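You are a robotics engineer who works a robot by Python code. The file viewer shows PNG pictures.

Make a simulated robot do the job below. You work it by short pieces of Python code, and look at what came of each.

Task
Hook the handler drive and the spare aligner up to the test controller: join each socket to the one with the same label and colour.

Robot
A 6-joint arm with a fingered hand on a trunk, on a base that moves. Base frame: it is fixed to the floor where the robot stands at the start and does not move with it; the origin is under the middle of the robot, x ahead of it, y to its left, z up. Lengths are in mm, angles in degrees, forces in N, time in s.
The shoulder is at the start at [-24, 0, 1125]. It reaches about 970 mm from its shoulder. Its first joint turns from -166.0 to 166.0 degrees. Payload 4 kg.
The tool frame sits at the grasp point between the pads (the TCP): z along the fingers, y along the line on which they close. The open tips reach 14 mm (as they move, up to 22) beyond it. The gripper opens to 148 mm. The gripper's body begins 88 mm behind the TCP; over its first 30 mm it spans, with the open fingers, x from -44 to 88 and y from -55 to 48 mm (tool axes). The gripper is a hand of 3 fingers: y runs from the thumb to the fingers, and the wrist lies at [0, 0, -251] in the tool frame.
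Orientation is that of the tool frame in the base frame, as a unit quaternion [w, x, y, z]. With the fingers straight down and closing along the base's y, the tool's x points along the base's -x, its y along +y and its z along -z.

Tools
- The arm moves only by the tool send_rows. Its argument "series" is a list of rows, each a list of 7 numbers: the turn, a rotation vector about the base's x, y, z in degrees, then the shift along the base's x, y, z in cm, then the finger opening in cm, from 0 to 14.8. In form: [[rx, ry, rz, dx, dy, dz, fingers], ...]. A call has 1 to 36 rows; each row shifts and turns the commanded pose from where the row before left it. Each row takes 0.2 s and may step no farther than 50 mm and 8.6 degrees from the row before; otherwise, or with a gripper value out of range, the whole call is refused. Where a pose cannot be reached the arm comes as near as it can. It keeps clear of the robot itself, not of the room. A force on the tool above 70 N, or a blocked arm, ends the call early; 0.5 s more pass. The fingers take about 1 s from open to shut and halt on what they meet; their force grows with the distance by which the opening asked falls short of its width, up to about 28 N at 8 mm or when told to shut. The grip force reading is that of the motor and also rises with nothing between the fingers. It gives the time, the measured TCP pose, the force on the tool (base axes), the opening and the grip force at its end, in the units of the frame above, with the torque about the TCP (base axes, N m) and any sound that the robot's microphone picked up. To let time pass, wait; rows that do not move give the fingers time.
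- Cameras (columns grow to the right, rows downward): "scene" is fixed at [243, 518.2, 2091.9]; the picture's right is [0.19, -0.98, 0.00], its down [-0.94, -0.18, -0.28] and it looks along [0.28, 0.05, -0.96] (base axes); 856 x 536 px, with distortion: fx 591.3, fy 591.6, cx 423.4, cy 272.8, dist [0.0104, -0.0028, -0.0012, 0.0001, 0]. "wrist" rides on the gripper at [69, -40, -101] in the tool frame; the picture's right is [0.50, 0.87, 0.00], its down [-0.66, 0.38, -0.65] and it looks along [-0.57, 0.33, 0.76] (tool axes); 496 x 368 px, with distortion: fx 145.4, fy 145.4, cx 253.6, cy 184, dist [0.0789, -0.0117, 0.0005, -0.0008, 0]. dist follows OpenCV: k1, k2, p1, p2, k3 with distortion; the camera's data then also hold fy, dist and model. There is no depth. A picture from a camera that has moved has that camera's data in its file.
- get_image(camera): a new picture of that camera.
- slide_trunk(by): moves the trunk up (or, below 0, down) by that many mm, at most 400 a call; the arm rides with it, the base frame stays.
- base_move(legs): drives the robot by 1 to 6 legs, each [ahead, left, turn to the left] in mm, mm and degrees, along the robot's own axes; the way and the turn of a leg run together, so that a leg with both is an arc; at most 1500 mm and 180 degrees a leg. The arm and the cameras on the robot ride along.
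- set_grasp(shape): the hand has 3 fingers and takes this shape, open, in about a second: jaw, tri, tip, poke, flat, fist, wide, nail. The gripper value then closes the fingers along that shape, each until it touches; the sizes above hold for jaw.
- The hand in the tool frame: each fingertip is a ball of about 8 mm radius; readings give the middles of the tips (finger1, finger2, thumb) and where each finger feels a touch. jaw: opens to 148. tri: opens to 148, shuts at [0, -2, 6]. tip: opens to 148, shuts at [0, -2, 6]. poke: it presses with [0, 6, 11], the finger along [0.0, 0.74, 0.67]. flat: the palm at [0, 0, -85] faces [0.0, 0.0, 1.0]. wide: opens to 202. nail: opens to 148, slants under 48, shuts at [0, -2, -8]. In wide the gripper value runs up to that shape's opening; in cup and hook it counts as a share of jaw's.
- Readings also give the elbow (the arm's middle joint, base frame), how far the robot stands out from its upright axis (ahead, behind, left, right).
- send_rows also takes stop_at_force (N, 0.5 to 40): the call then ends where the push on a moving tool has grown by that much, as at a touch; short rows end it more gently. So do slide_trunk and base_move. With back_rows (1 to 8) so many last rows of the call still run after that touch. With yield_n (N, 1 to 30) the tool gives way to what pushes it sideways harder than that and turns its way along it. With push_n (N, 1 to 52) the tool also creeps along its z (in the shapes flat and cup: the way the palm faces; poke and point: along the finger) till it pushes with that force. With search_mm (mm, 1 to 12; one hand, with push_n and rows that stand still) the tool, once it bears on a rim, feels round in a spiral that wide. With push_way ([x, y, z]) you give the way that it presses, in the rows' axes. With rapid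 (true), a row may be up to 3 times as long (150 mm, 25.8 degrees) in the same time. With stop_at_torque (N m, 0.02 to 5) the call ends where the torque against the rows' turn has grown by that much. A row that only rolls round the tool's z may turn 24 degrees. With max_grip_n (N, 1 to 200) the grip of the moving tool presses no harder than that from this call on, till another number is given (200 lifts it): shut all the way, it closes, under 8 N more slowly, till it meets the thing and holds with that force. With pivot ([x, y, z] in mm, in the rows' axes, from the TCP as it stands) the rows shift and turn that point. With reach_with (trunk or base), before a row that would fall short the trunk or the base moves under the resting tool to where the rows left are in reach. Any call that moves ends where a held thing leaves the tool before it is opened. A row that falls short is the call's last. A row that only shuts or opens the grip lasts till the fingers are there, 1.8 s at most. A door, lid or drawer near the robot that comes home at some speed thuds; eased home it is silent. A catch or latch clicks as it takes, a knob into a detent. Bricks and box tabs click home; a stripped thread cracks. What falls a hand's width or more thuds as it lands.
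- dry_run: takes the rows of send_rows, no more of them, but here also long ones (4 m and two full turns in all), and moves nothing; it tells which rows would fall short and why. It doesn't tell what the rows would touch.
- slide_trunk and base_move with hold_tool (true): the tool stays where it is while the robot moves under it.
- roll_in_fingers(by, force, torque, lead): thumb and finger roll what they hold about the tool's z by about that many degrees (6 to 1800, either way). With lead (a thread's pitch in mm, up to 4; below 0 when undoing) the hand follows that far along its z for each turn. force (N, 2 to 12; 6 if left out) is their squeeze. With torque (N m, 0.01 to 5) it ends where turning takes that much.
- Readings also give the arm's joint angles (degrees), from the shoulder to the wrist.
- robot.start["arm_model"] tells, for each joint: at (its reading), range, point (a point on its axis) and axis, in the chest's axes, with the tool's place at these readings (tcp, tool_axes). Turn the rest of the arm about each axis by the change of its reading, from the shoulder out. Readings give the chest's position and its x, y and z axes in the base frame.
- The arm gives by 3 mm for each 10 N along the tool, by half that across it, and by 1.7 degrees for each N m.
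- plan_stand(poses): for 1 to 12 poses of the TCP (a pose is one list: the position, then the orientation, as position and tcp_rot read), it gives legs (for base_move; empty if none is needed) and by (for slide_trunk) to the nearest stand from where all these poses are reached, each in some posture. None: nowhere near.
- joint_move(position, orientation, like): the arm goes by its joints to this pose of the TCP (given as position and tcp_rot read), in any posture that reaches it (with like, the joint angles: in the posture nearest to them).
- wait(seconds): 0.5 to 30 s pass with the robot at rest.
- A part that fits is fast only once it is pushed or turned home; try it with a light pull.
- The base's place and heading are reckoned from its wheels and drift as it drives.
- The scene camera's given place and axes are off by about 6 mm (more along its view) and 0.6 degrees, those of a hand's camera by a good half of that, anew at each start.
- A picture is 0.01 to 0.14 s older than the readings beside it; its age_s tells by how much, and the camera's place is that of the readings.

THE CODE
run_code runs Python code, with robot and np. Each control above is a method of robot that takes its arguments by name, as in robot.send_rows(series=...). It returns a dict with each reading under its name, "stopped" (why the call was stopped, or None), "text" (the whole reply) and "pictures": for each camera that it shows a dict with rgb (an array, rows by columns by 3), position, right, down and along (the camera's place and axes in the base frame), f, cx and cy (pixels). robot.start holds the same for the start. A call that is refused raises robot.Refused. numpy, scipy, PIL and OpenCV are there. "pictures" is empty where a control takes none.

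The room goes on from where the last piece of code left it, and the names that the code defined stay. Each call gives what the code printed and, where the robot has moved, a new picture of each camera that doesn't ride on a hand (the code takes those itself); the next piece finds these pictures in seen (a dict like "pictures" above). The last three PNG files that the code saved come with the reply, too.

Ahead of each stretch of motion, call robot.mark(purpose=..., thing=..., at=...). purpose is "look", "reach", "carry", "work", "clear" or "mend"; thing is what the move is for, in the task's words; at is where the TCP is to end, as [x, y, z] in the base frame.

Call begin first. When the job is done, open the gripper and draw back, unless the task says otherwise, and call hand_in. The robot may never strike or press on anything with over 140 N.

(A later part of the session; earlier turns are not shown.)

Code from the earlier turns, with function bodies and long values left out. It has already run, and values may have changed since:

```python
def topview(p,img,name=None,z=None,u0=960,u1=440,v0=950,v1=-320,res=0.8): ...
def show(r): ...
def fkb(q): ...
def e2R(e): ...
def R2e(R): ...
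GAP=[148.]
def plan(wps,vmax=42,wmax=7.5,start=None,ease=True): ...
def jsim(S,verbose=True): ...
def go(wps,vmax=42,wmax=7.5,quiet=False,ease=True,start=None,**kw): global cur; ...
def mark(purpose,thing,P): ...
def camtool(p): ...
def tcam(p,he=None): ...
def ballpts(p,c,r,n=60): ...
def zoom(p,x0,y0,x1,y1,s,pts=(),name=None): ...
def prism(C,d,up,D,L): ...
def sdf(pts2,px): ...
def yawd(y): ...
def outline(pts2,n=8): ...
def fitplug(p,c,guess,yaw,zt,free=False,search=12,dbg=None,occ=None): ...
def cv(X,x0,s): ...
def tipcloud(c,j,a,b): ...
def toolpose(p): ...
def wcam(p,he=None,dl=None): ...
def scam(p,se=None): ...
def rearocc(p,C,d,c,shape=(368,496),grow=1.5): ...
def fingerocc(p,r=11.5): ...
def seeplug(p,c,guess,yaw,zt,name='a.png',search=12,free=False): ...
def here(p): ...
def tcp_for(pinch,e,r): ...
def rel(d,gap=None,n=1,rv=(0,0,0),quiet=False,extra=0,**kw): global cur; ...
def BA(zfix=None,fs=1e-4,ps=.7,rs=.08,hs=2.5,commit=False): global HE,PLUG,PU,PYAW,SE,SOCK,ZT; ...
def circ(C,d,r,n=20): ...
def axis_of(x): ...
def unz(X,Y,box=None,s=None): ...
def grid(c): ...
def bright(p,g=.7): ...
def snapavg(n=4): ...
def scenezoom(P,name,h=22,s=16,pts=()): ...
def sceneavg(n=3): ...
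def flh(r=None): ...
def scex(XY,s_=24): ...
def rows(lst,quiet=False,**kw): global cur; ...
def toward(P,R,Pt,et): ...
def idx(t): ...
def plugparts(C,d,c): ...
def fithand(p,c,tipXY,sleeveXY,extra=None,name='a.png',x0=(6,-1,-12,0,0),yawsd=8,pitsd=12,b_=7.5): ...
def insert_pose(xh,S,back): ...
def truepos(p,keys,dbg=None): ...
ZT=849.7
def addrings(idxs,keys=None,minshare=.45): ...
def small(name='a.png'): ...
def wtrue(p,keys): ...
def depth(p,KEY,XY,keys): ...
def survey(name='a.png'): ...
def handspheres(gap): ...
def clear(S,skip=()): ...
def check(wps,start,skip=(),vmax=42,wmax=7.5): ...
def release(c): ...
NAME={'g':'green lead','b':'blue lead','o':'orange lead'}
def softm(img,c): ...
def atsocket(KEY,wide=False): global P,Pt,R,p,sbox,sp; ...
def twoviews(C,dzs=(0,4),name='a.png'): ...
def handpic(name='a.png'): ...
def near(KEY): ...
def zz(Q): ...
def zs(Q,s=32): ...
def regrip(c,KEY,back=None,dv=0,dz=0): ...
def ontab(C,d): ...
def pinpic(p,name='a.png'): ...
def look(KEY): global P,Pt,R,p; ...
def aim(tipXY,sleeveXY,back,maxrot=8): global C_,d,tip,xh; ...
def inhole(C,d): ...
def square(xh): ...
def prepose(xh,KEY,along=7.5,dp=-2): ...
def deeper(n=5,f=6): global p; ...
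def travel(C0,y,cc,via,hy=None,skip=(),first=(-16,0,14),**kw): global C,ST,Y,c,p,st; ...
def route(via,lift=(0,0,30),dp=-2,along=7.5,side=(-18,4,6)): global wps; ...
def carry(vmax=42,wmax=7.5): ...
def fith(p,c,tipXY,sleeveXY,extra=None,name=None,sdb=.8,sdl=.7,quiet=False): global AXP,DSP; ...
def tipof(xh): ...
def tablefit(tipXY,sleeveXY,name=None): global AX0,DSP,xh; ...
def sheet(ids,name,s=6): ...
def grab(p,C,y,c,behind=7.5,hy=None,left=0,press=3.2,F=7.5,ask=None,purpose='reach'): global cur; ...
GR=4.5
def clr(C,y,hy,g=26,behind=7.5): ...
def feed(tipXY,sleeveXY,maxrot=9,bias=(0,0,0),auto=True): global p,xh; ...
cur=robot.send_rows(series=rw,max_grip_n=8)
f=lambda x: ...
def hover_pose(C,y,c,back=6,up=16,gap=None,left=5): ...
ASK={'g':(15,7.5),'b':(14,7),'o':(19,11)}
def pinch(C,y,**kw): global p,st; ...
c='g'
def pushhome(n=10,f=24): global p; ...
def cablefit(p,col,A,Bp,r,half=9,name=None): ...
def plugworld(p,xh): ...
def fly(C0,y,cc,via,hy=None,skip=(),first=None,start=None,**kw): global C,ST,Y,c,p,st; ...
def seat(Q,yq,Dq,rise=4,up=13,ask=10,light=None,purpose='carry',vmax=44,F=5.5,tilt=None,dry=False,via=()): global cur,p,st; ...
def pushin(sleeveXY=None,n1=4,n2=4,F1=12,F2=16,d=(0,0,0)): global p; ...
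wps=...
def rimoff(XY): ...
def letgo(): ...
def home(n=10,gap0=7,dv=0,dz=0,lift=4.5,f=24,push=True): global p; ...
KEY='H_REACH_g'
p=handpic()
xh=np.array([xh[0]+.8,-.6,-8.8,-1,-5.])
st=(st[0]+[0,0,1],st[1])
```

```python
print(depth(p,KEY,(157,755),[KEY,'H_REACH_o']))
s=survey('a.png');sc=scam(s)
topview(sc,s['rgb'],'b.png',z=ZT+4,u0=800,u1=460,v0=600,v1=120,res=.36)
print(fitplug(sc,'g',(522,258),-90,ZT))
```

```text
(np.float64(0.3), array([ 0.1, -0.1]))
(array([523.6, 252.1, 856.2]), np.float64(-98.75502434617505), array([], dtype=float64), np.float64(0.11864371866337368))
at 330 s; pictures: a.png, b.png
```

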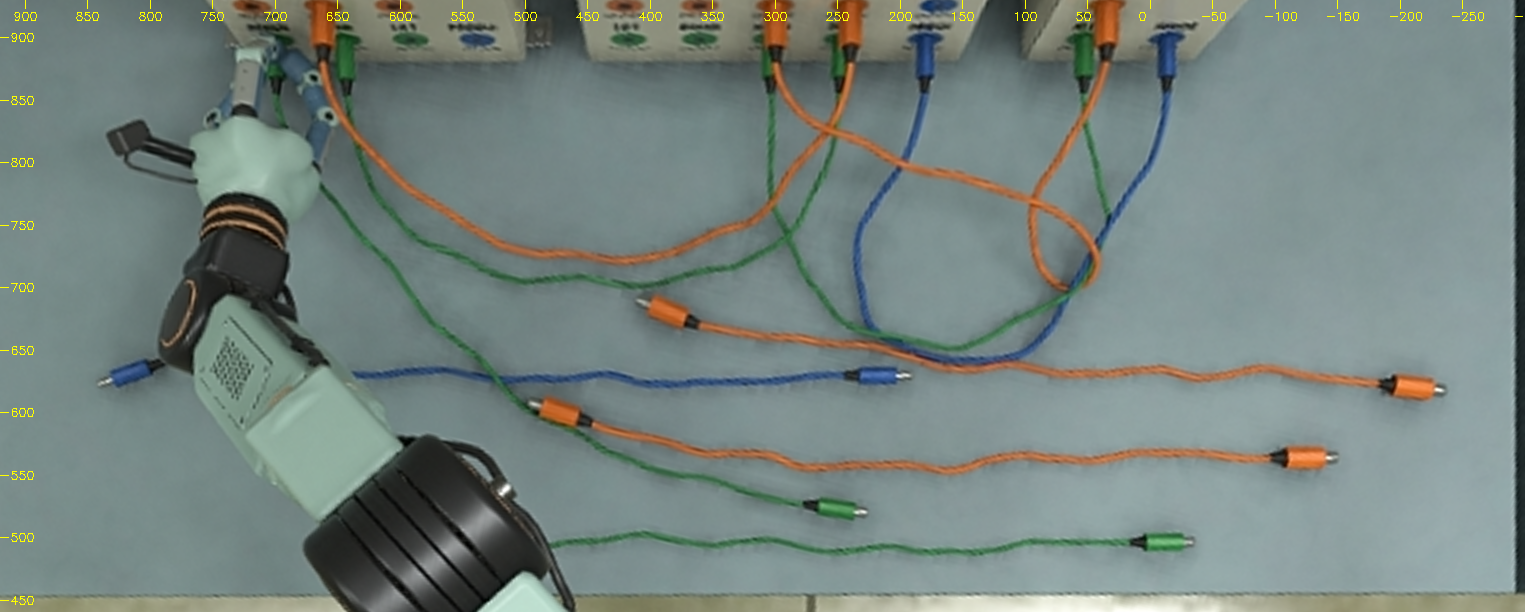

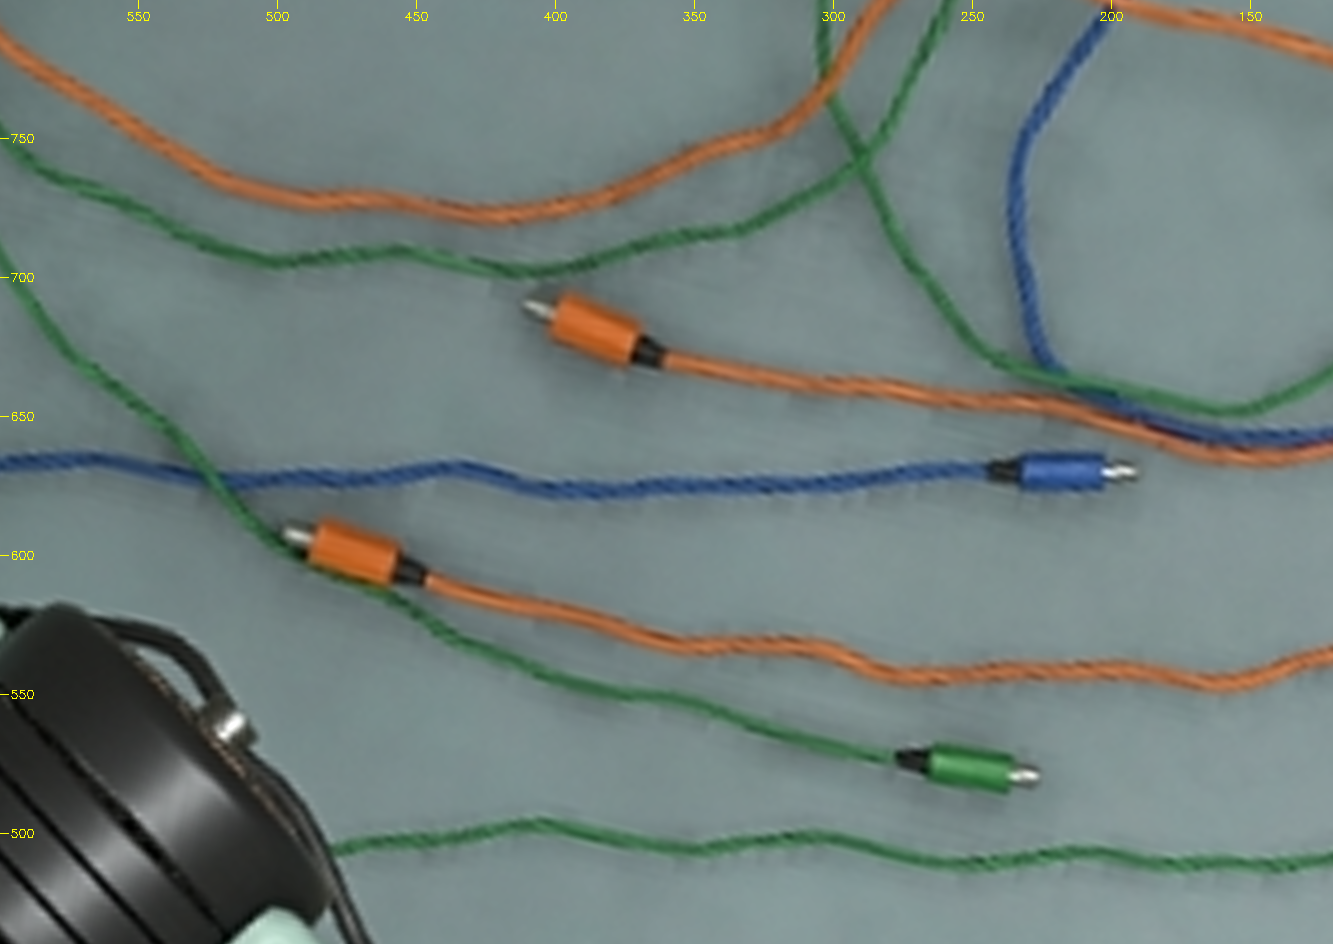

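```python
letgo();GT=42
fly((523.6,252),-98.5,'g',[(750,620,975,-20,57),(580,380,955,-74,49)],hy=-100,first=(-22,2,14),gap=26)
w=wcam(p);o=topview(w,w['rgb'],'a.png',z=ZT+3,u0=660,u1=460,v0=380,v1=140,res=.25)
print(cablefit(w,'o',(558,200),(558,300),3,half=12).round(1)[::2])
```

```text
let go [854.5 690.1 907. ] [ 0.4  0.1 -0.4]
18 rows; joint step,err,min q5,q 8.0 0.0 39.0 [-23.  30. 130. 127. -52.  54.] {'panel': 10, 'table': 17, 'plugs': 6}
t 335.0 P [530.  264.5 887.7] F [0.5 0.1 0.7] T [0.01, 0.0, 0.0] gap 25.7 gf 0.1 stop None 
  tips [[17.8, 10.2, 5.8], [-16.8, 11.0, 4.8], [-0.2, -20.3, 5.3]] q [-23.0, 30.1, 0.0, 129.2, 127.5, -52.1, 52.9] {"joints allow a turn about the tool's z of": [120.0, -220.0]}
plug [523.3 253.7 856.2] -100.1 [] 0.06
[[558.7 200.    5.3]
 [558.7 210.    5.4]
 [558.2 220.    5.5]
 [558.4 230.    5.3]
 [558.3 240.    5.5]
 [557.4 250.    5.4]
 [558.  260.    2.8]]
at 335 s; pictures: scene, b.png, w.png, a.png
```

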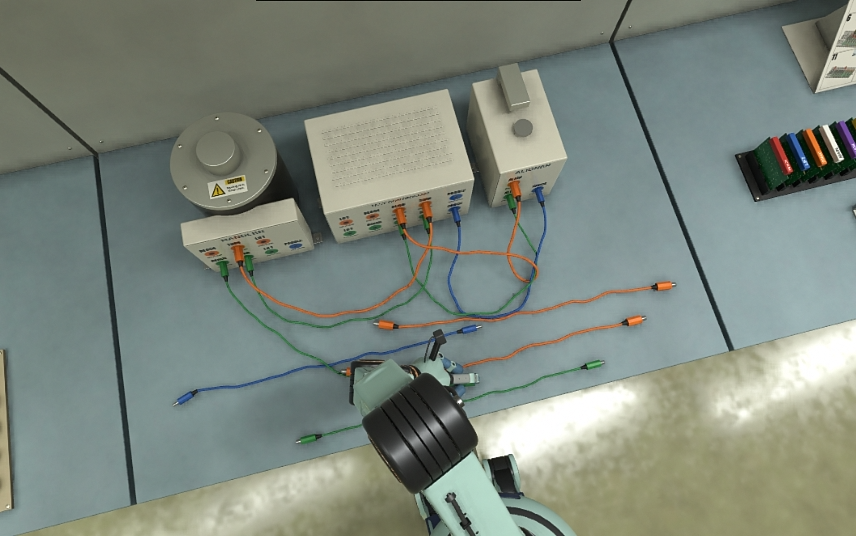

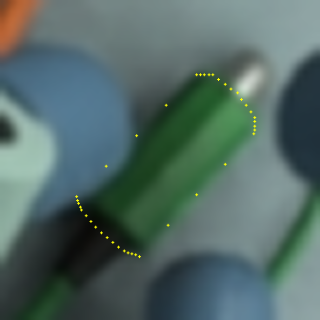

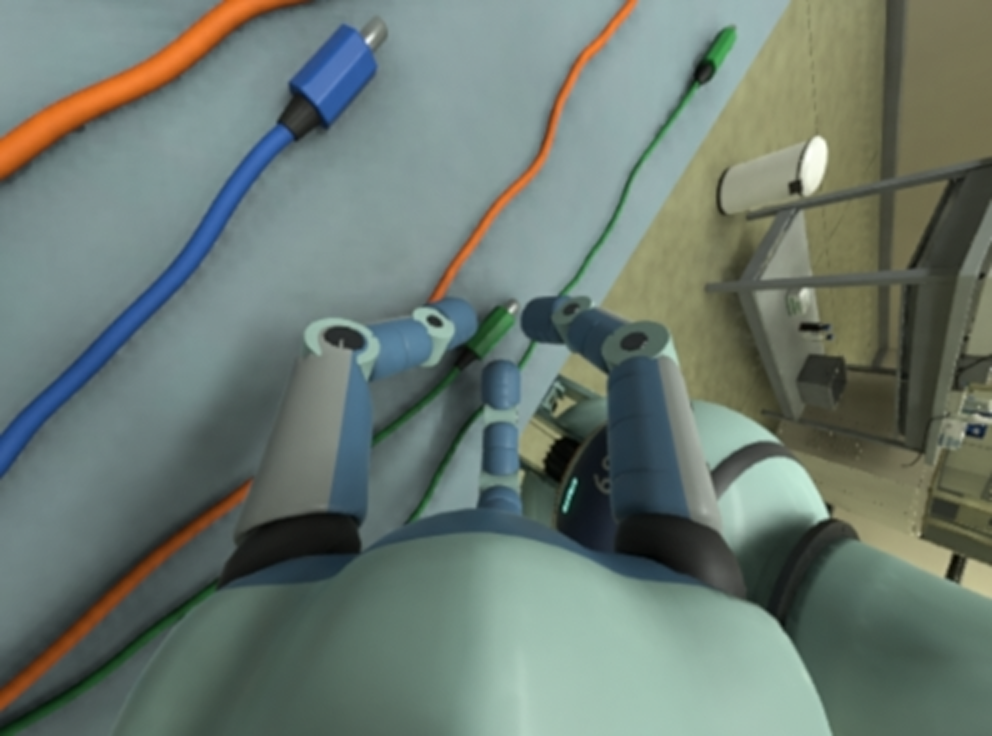

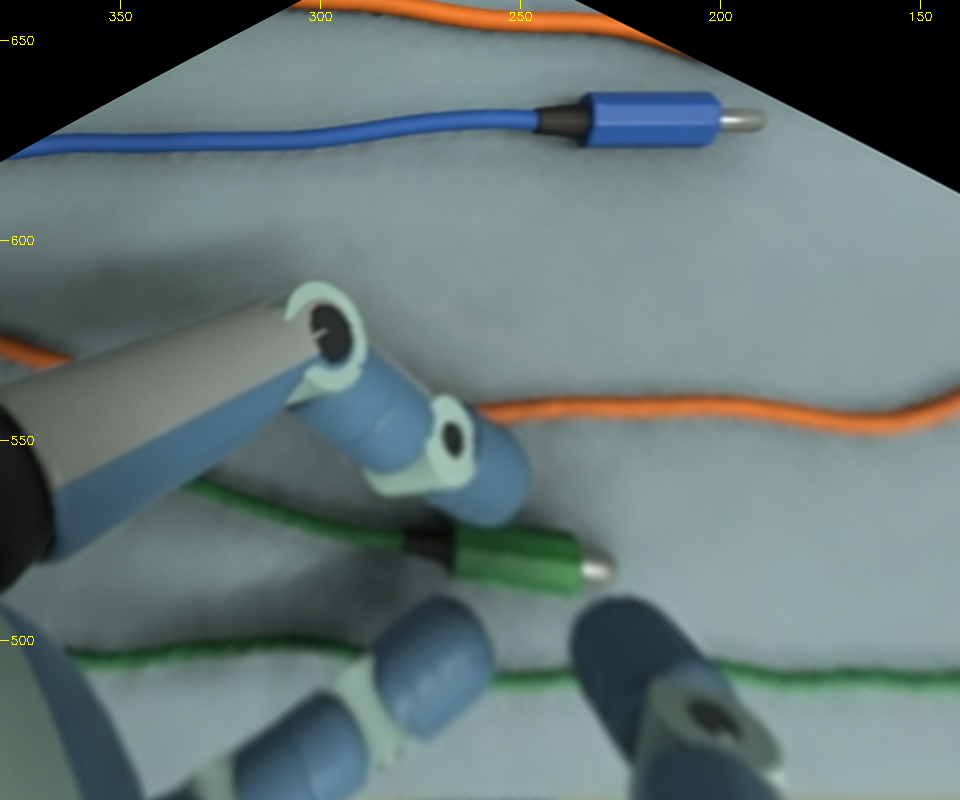

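```python
KEY='C_REACH_g';GAP[0]=22;GT=39
pinch(np.array([523.2,252.8,856.2]),-99,hy=-95,ask=15,press=3.0,F=8,behind=6.5)
```

```text
t 336.7 P [521.7 255.6 869.3] F [-0.8  1.7  6. ] T [-0.09, -0.0, -0.01] gap 19.0 gf 8.1 stop None 
  tips [[8.9, 4.6, 2.7], [-11.5, 8.6, 4.4], [-0.2, -15.1, 4.4]] q [-22.2, 30.6, 0.0, 134.6, 117.6, -45.3, 59.1] {'touch': [[7.0, 5.7, 11.8], [-9.0, 2.2, 5.0], [-2.8, -10.0, 4.1]], "joints allow a turn about the tool's z of": [110.0, -230.0]}
tips flh [array([8.2, 0.5, 6.4]), array([  0.1, -13.2,  -7.2]), array([-1.1, 13. , -8.8])] touch [array([14.8, -1.4,  0. ]), array([-0. , -6.4, -8.4]), array([-1.2,  7.3, -8.4])]
at 337 s; pictures: scene, a.png
```

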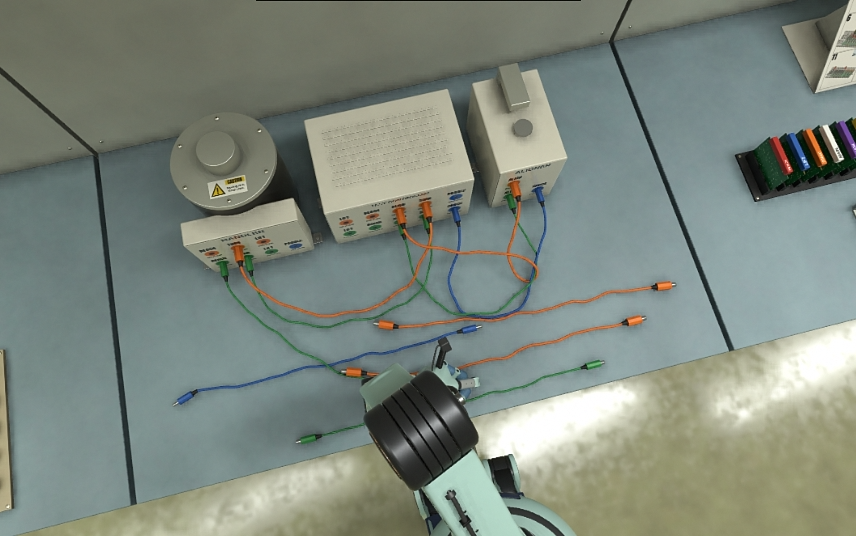

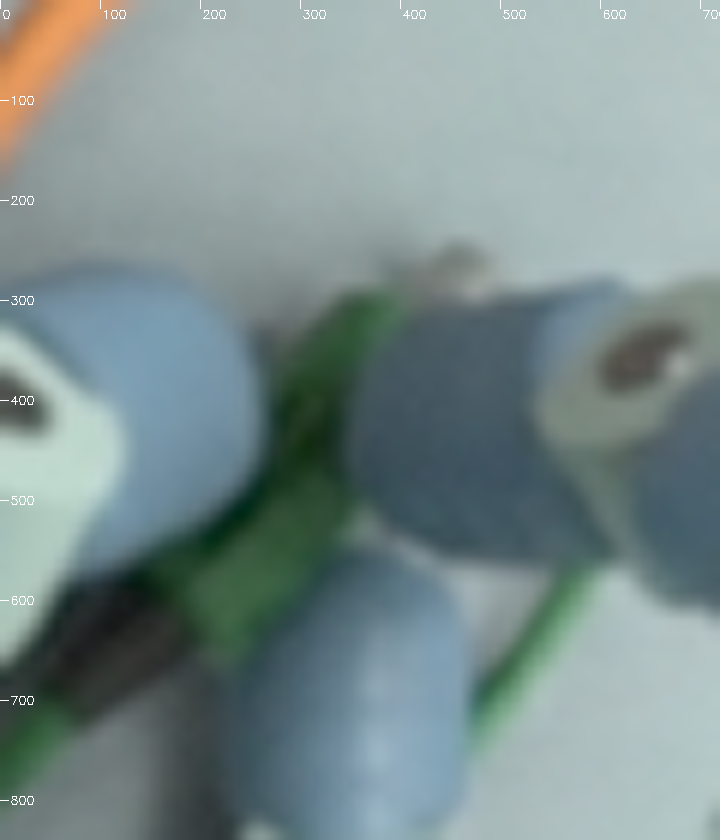

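```python
tablefit((457,285),(58,712),'b.png');print(plugworld(p,xh),here(p)[0],st[0])
Ph,Rh=here(p);print([(Ph+Rh@np.array(t)).round(1) for t in cur['fingertips']])
w=wcam(p);print(cablefit(w,'o',(558,200),(558,260),3,half=12).round(1))
```

```text
centre [  5.1   0.1 -11.6] yaw,pitch [ 2.2 13.6] dSP 0.1 nose [27.1  1.  -6.3] axis at pinch [ -0.1 -12.7] from rear 10.2 res [-0.   0.   0.  -0.   0.2 -1.1  0.2  1.   0.1  0.3 -0.1]
(array([522.5, 253.7, 855.6]), array([-0.1, -1. , -0. ])) [521.4 255.8 868.7] [523.3 257.2 864.8]
[array([520.7, 246.3, 872.9]), array([509.1, 258.5, 860.6]), array([535.3, 257.8, 861.5])]
[[558.  200.    5.2]
 [558.1 205.    5.2]
 [558.  210.    5.3]
 [557.8 215.    5.3]
 [557.6 220.    5.2]
 [557.7 225.    5.3]
 [557.8 230.    5.2]
 [557.9 235.    5.3]
 [557.7 240.    5.4]
 [557.4 245.    5.4]
 [556.8 250.    5.5]
 [556.3 255.    5.4]
 [556.  260.    5.5]]
at 337 s; pictures: b.png
```

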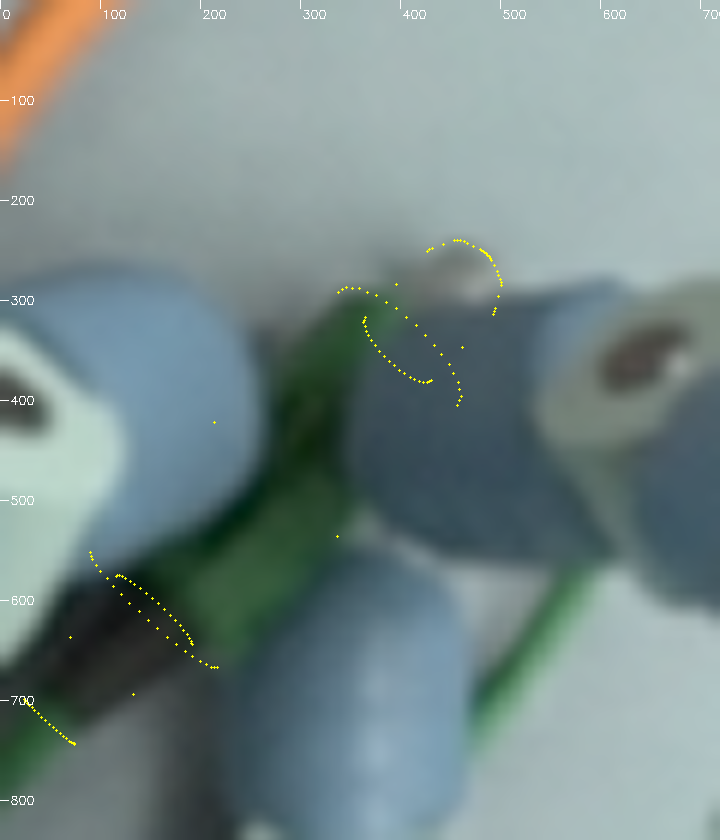

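```python
def seat(Q,yq,Dq,rise=4,up=13,ask=9,light=None,purpose='carry',vmax=24,F=8,tilt=None,dry=False,via=(),pre=()):
    """hop the pinched plug onto a cable so that the plug's axis, 3 mm ahead of the pinch, lies over Q at yaw yq"""
    global st,p,cur
    Ph,Rh=here(p);Cw,dw=plugworld(p,xh);dy=yq-np.degrees(np.arctan2(dw[1],dw[0]));dy=(dy+180)%360-180
    e0=R2e(st[1]);e1=np.array([e0[0]+dy,tilt or GT,GR]);C_,d_=axis_of(xh);C_=C_-d_*(xh[0]-2.5);T=np.r_[Q,0]-e2R(e1)@C_
    T[2]=ZT+17.9+Dq-rise-1.5;light=light or ASK[c][0]+.5
    r0=[[0,0,0,0,0,dz/10,g/10] for dz,g in pre];s0=(st[0]+[0,0,sum(a[0] for a in pre)],st[1])
    g0=GAP[0];GAP[0]=ask;top=max(st[0][2],T[2]-2)+up;D_=T[:2]-st[0][:2];L=np.linalg.norm(D_);k=min(.15,10/L)
    w_=[(np.r_[st[0][:2]+k*D_*.6,top-up*.25],e0+(e1-e0)*.1,ask,.5)]+[(np.array(v[:3],float),(v[3],e1[1],GR),ask) for v in via]+[(np.r_[T[:2]-k*D_*.5,top-up*.1],e1+(e0-e1)*.05,ask),(T+[0,0,rise+2],e1,ask,.35)]
    rw,S_=plan(w_,vmax,8.2,start=s0,ease=False);h=(rise+2)/2
    rw=r0+rw+[[0,0,0,0,0,-h/10,ask/10],[0,0,0,0,0,-h/10,ask/10],[0,0,0,0,0,0,light/10]]
    print(T,e1,len(rw),jsim(S_,False),clear(S_))
    if dry: GAP[0]=g0;print(S_.round(0));return
    mark(purpose,NAME[c],T)
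    cur=robot.send_rows(series=rw,max_grip_n=F);GAP[0]=light;st=(T,e2R(e1));show(cur);flh();p=handpic()
seat((557.2,246),-100,5.5,up=16,tilt=47,pre=[(-.3,19),(-.3,19),(2,9)],dry=True)
seat((557.2,246),-100,5.5,up=16,tilt=47,pre=[(-.3,19),(-.3,19),(2,9)])
```

```text
[556.4 247.4 867.6] [-102.1   47.     4.5] 10 (np.float64(6.0), np.float64(0.0), np.float64(47.0), array([-21.,  37., 122., 127., -57.,  53.])) {'panel': 233, 'table': 3, 'plugs': 179}
[[ 523.  257.  866.  -95.   39.    4.    9.]
 [ 525.  257.  876.  -95.   40.    4.    9.]
 [ 538.  253.  879.  -98.   43.    4.    9.]
 [ 554.  248.  880. -102.   47.    4.    9.]
 [ 556.  247.  874. -102.   47.    4.    9.]]
[556.4 247.4 867.6] [-102.1   47.     4.5] 10 (np.float64(6.0), np.float64(0.0), np.float64(47.0), array([-21.,  37., 122., 127., -57.,  53.])) {'panel': 233, 'table': 3, 'plugs': 179}
t 340.5 P [554.6 245.5 869.5] F [-1.  -1.3  1.9] T [-0.03, 0.01, 0.0] gap 16.7 gf 0.0 stop None 
  tips [[10.1, 5.6, 4.3], [-10.3, 9.4, 5.9], [0.0, -15.8, 5.1]] q [-20.6, 37.1, 0.0, 122.7, 125.7, -56.6, 54.2] {'touch': [[5.3, 4.7, 10.8], [-7.7, 3.1, 6.0], [-3.7, -9.8, 5.2]], "joints allow a turn about the tool's z of": [110.0, -220.0]}
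tips flh [array([10.4,  0.2,  6.6]), array([  2.2, -13.3,  -6.9]), array([-0.7, 13.7, -9.4])] touch [array([12.8, -1.4, -1. ]), array([ 1.7, -6.5, -7.7]), array([-0.7,  6.6, -9.6])]
at 341 s; pictures: scene, a.png
```

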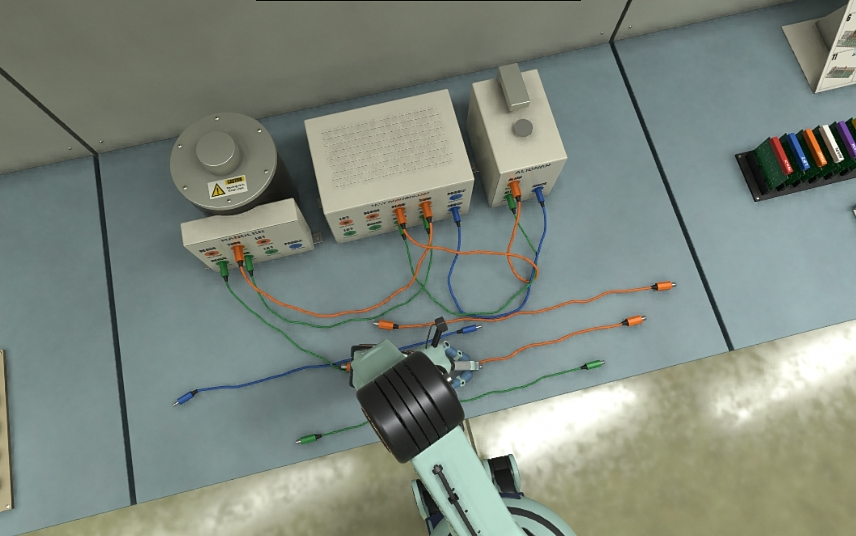

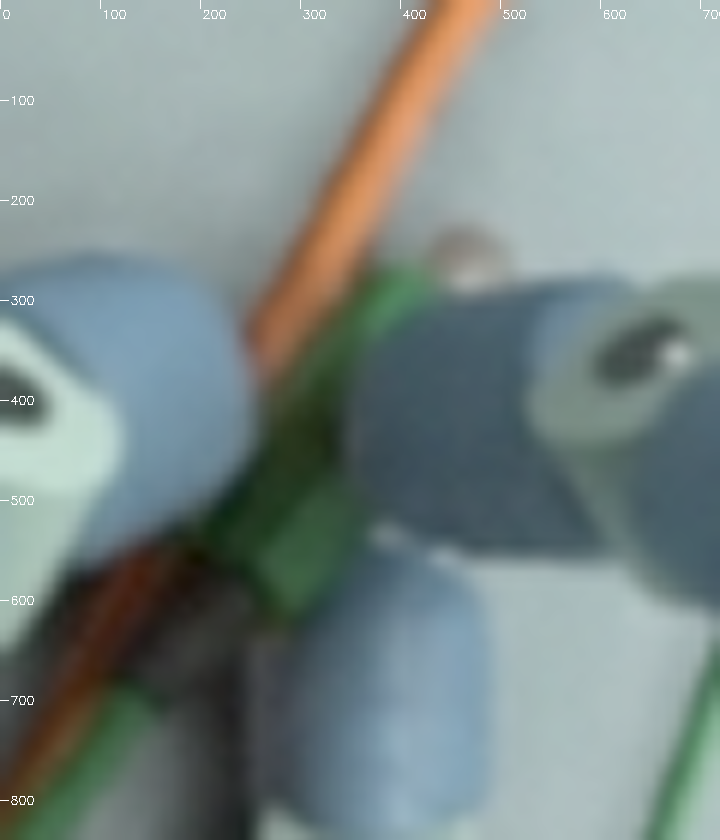

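```python
AX0=np.array([.1,-9.]);xh=fith(p,c,(468,265),(140,695),name='b.png',sdb=1.0);print(plugworld(p,xh),here(p)[0])
w=wcam(p);print(cablefit(w,'o',(558,190),(558,300),3,half=14).round(1))
o=topview(w,w['rgb'],'a.png',z=ZT+3,u0=620,u1=500,v0=330,v1=170,res=.2)
```

```text
centre [ 8.4 -0.2 -8.7] yaw,pitch [0.4 0.8] dSP 0.0 nose [31.   0.  -8.4] axis at pinch [-0.2 -8.8] from rear 6.9 res [-0.  -0.  -0.1 -0.1 -0.3  0.2  0.   0.1  0. ]
(array([553.1, 237.6, 860.2]), array([-0.2, -1. , -0.1])) [554.1 245.  869.6]
[[558.2 190.    5.6]
 [558.7 195.    5.7]
 [559.  200.    5.7]
 [559.  205.    5.8]
 [558.9 210.    5.8]
 [558.5 215.    6.2]
 [557.9 220.    6.7]
 [558.2 225.    6.1]
 [558.8 230.    5.5]
 [554.8 250.    3.6]
 [557.7 255.    7.1]
 [558.4 260.    6.4]
 [558.2 265.    4.5]
 [558.3 270.    3.4]
 [558.8 275.    2.6]
 [559.6 280.    2. ]
 [560.8 285.    2. ]
 [562.2 290.    2.5]
 [563.9 295.    4. ]
 [565.6 300.    4.7]]
at 341 s; pictures: b.png, a.png
```

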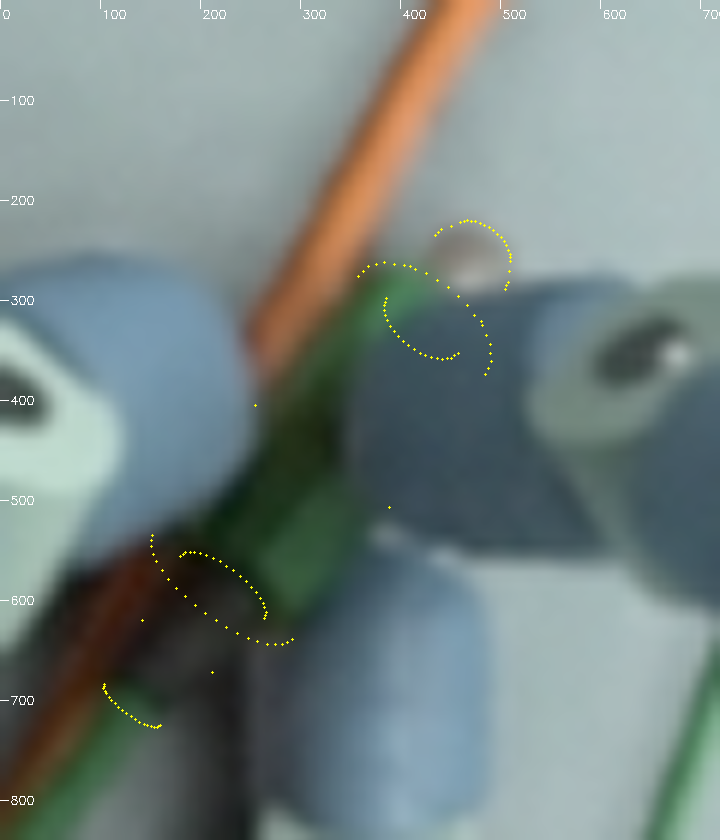

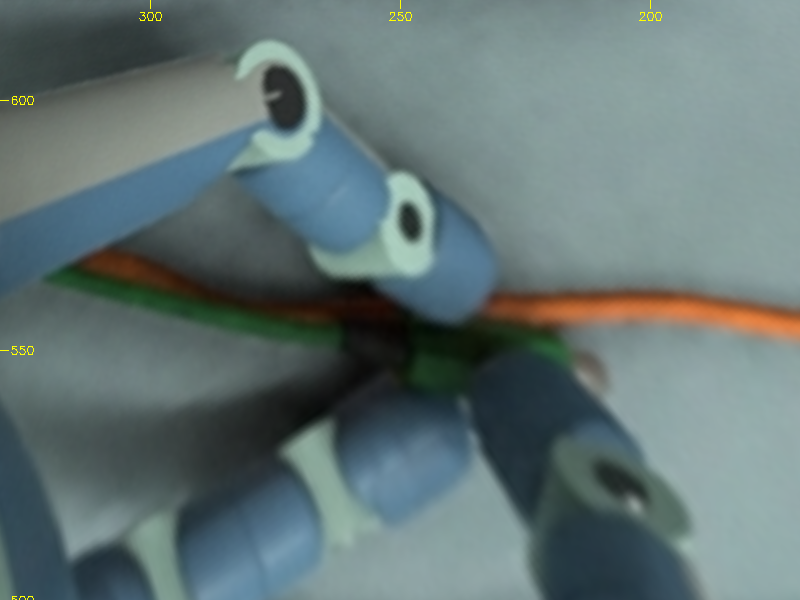

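```python
xh=np.array([8.4,-.2,-9.4,1,-5.]);DSP=0;GAP[0]=9.5;st=(st[0]+[0,0,-.8],st[1])
j,cl=route([(568,295,1005,-84,56),(660,300,1020,-48,61),(765,345,980,-10,60)],lift=(2,6,36),dp=0,side=(-20,2,9),along=9)
if j[0]<26 and j[1]<1 and cl['panel']>4 and cl['plugs']>2:
    mark('carry',NAME[c],wps[-1][0]);rows([([0,0,-.8],9.5),([0,0,0],9.5)],max_grip_n=8)
    go(wps,44,8.2,start=st,max_grip_n=8);flh();look(KEY)
```

```text
[843.5 365.6 913.2] [-1. 58.  0.]
21 rows; joint step,err,min q5,q 10.0 0.0 41.0 [-11.  38. 116.  17. -41.  52.] {'panel': 20, 'table': 8, 'plugs': 18}
t 342.0 P [555.2 245.1 870. ] F [-1.7 -1.1  3.1] T [-0.05, 0.02, -0.02] gap 14.8 gf 7.5 stop None 
  tips [[7.6, 5.4, 3.3], [-10.3, 9.5, 5.0], [0.3, -14.5, 4.9]] q [-20.6, 37.2, 0.0, 122.6, 125.7, -56.6, 54.1] {'touch': [[3.5, 5.1, 11.6], [-7.2, 4.3, 4.4], [-3.2, -9.7, 4.5]], "joints allow a turn about the tool's z of": [110.0, -220.0]}
tips flh [array([ 8.2, -0.9,  5.4]), array([  1.5, -13.4,  -6.3]), array([-0.3, 12.7, -8.5])] touch [array([12.6, -2.7, -2.5]), array([ 1.1, -7.3, -5.9]), array([-1. ,  6.8, -8.8])]
t 346.5 P [841.2 363.  915. ] F [ 0.4 -0.3 -0.9] T [0.0, -0.02, 0.0] gap 13.7 gf 5.5 stop None 
  tips [[6.9, 4.1, 4.8], [-11.2, 7.3, 5.9], [0.7, -15.3, 5.8]] q [-10.8, 37.4, 0.0, 117.1, 16.8, -40.8, 52.5] {'touch': [[0.4, 1.0, 7.0], [-8.2, 3.6, 4.2], [-2.5, -10.8, 4.9]], "joints allow a turn about the tool's z of": [120.0, -220.0]}
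tips flh [array([ 8.7, -0.1,  3.5]), array([  1.1, -11.9,  -8.4]), array([ 0.4, 13.6, -9.1])] touch [array([ 6.1, -0.7, -3.5]), array([ 0.2, -7.2, -6.8]), array([-0.6,  8.1, -9. ])]
true [841.2 362.2 914.5] [-0.1 -0.6 -0.1] ['C_REACH_g', 'C_LIFT_g'] [-0.1  0.1  0.1 -0. ]
at 346 s; pictures: scene, a.png
```

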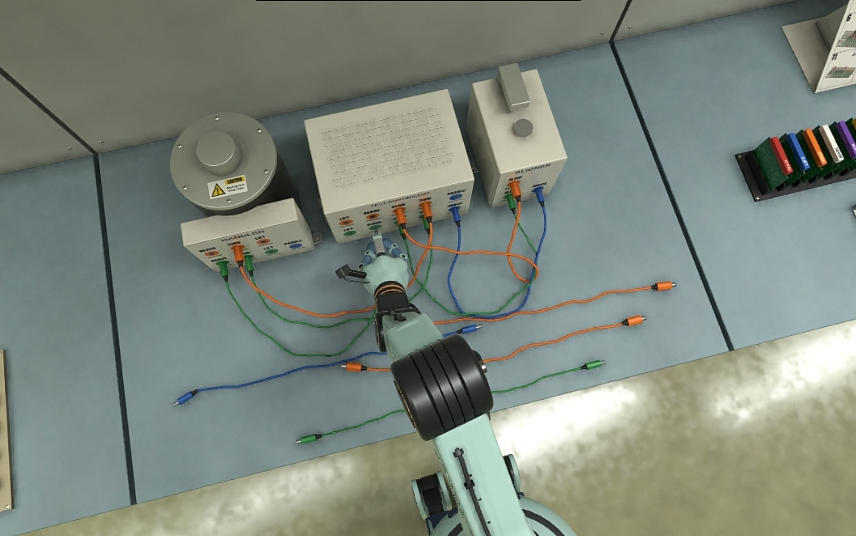

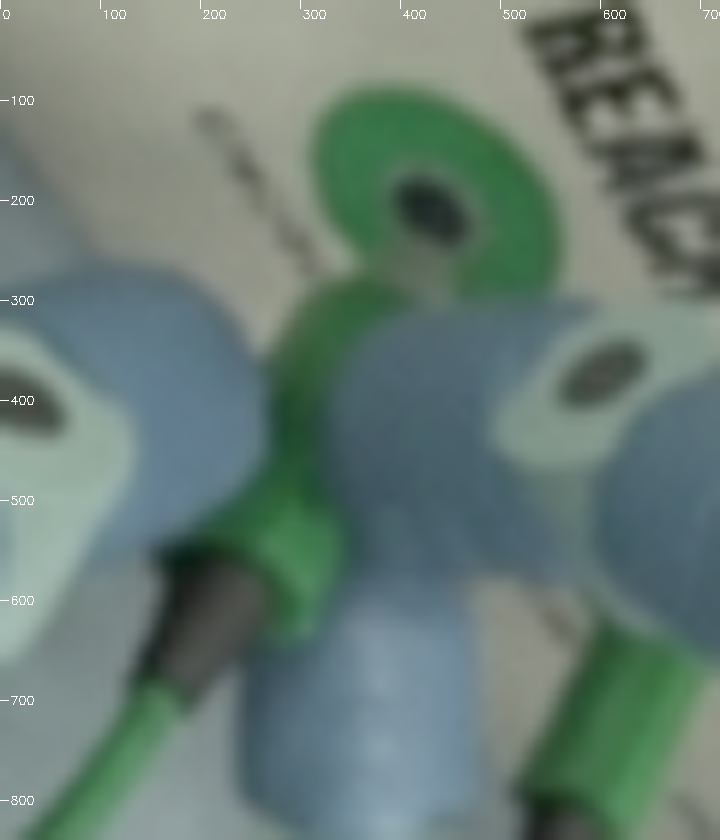

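```python
AX0=np.array([.5,-8.8]);feed((418,280),(162,694))
```

```text
centre [  7.8   0.1 -10. ] yaw,pitch [ -1.  -10.2] dSP -0.0 nose [ 30.1  -0.3 -14. ] axis at pinch [ 0.2 -8.6] from rear 7.5 res [-0.  -0.1 -0.1 -0.  -0.4  0.2 -0.1 -0.7 -0.1]
tip-S [-8.8 -0.   4.1] dir [1.0, -0.03, -0.09] move [ 5.9 -0.  -5.5] [ 0.  -5.2  2. ]
t 348.0 P [850.8 362.6 908. ] F [-2.1 -0.8  0. ] T [-0.02, -0.0, -0.02] gap 15.1 gf 7.9 stop None 
  tips [[7.1, 4.4, 3.0], [-11.2, 7.3, 5.9], [0.7, -15.3, 5.8]] q [-9.7, 41.2, 0.0, 116.5, 11.1, -49.0, 55.6] {'touch': [[1.6, 1.5, 7.6], [-8.5, 2.8, 5.0], [-2.9, -9.9, 5.6]], "joints allow a turn about the tool's z of": [110.0, -220.0]}
tips flh [array([ 7.4, -0.3,  4.9]), array([  1.1, -11.9,  -8.4]), array([ 0.4, 13.6, -9.1])] touch [array([ 7.4, -0.5, -2.9]), array([ 0.4, -6.7, -7.8]), array([-0. ,  7.1, -9.3])]
at 348 s; pictures: scene, a.png
```

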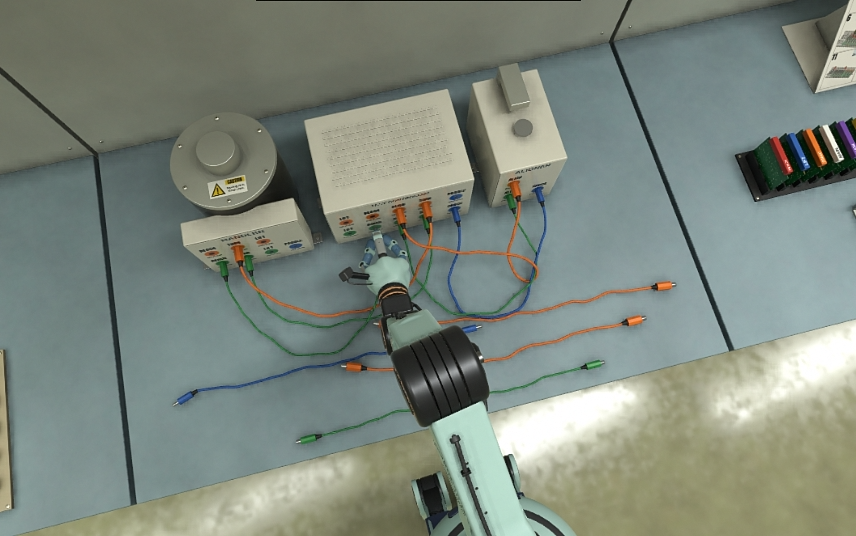

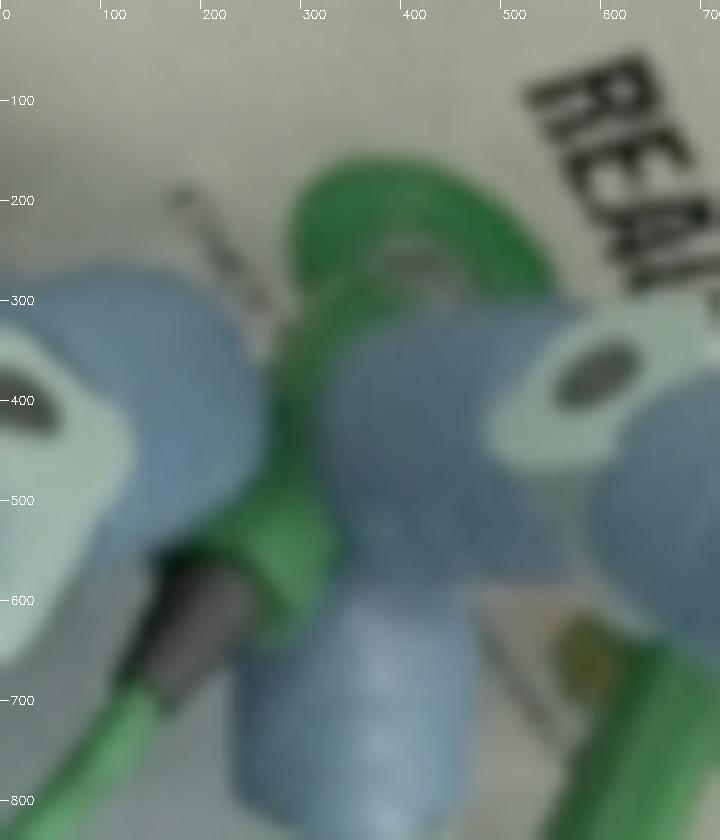

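```python
pushin((143,697),n1=4,n2=4,d=(0,0,.4))
```

```text
depth (np.float64(9.1), array([ 1.4, -0.9]))
t 349.2 P [855.4 362.  907.1] F [-9.4  0.4  2.2] T [-0.0, -0.05, 0.01] gap 15.3 gf 12.2 stop None 
  tips [[5.9, 3.3, 3.7], [-11.3, 6.8, 3.9], [0.7, -15.3, 5.8]] q [-9.5, 41.5, 0.0, 115.5, 10.9, -48.2, 55.5] {'touch': [[1.5, 3.2, 9.8], [-8.8, 2.6, 5.1], [-2.0, -10.2, 5.0]], "joints allow a turn about the tool's z of": [110.0, -220.0]}
tips flh [array([7. , 0.1, 3.2]), array([ -0.7, -11.5,  -7.4]), array([ 0.4, 13.6, -9.1])] touch [array([ 9.6, -2. , -3.6]), array([ 0.3, -6.7, -8.1]), array([-0.1,  7.8, -8.5])]
t 350.1 P [860.9 361.9 907.4] F [-14.9  -1.1   5.9] T [-0.04, -0.02, 0.0] gap 16.2 gf 15.7 stop None 
  tips [[4.8, 2.3, 1.4], [-11.3, 6.8, 3.9], [-0.1, -13.7, 3.9]] q [-9.4, 41.9, 0.0, 114.3, 11.1, -47.5, 55.3] {'touch': [[2.2, 3.1, 9.7], [-8.1, 2.9, 4.2], [-2.2, -10.1, 4.0]], "joints allow a turn about the tool's z of": [110.0, -220.0], 'heard': 'snap'}
tips flh [array([4.3, 0.4, 3.4]), array([ -0.7, -11.5,  -7.4]), array([-1.1, 11.8, -7.9])] touch [array([ 9.8, -1.6, -3.1]), array([ 0. , -6.6, -7. ]), array([-1. ,  7.6, -8. ])]
HOME C_REACH_g 12
at 350 s; pictures: scene, b.png, a.png
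```

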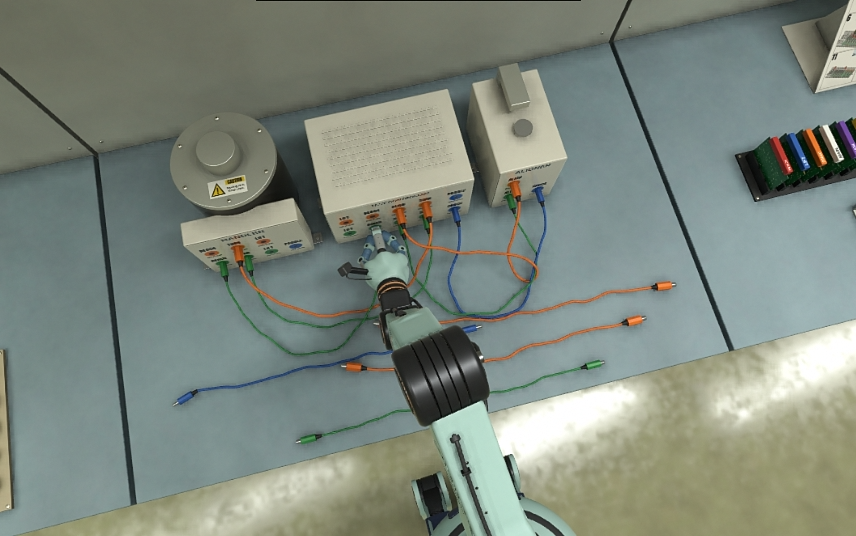

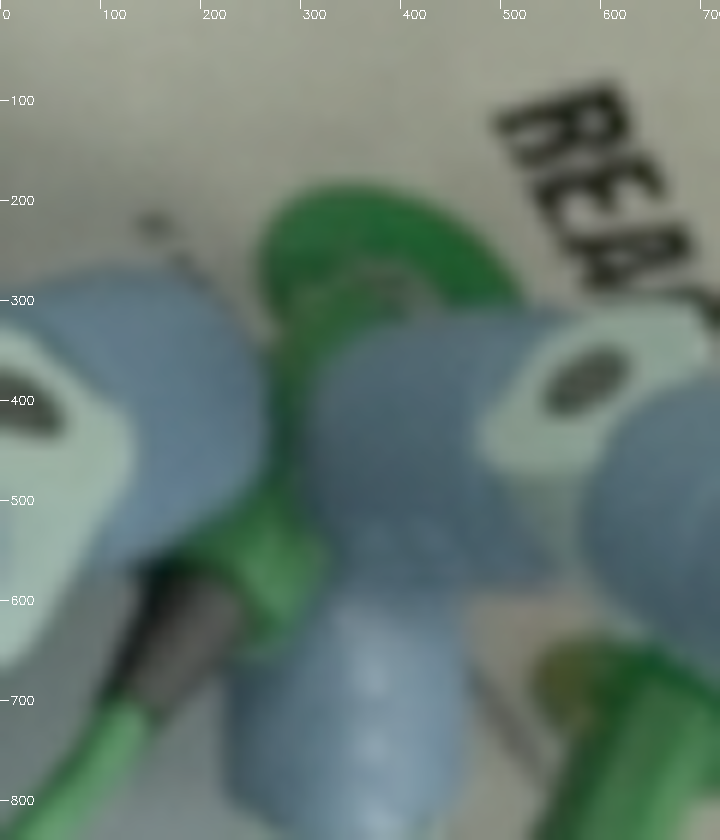

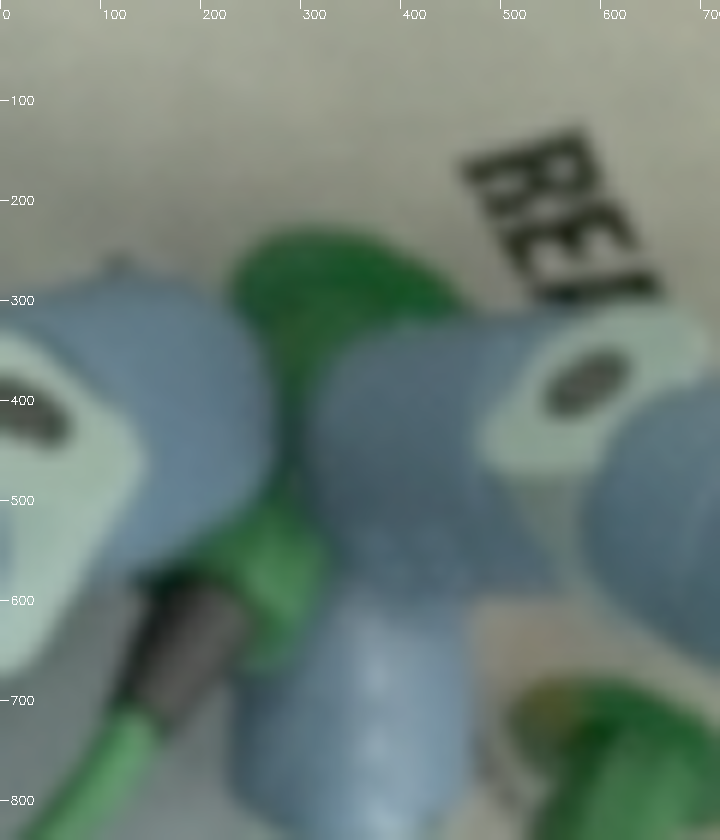

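```python
print(depth(p,KEY,(140,722),[KEY,'C_LIFT_g','C_REACH_o']))
s=sceneavg();sc=scam(s);C0,y0,_,rms=fitplug(sc,'o',(621,-208),-92,ZT);print(C0,y0,rms)
letgo();GT=48
fly(C0[:2],y0,'o',[(720,290,985,-22,58),(640,-60,965,-74,53)],hy=y0-3,first=(-24,2,14),gap=31)
s=survey('a.png')
```

```text
(np.float64(0.3), array([-0.1,  0. ]))
[ 620.1 -209.   858.2] -97.22107928236473 0.1143566579003279
let go [851.4 363.7 908.4] [ 1.5 -0.7 -0.7]
20 rows; joint step,err,min q5,q 10.0 0.0 37.0 [ 34.  45.  97.  98. -38.  21.] {'panel': 15, 'table': 17, 'plugs': 11}
t 355.6 P [ 626.9 -201.3  891. ] F [ 0.1 -0.2  0.8] T [-0.01, -0.02, 0.0] gap 30.8 gf 0.0 stop None 
  tips [[19.6, 12.0, 5.8], [-20.6, 12.0, 6.1], [0.5, -23.7, 5.8]] q [33.8, 45.0, 0.0, 96.3, 99.1, -38.2, 19.7] {"joints allow a turn about the tool's z of": [150.0, -190.0]}
plug [ 621.6 -208.3  858.2] -95.9 [] 0.072
at 356 s; pictures: scene, b.png, w.png, a.png
```

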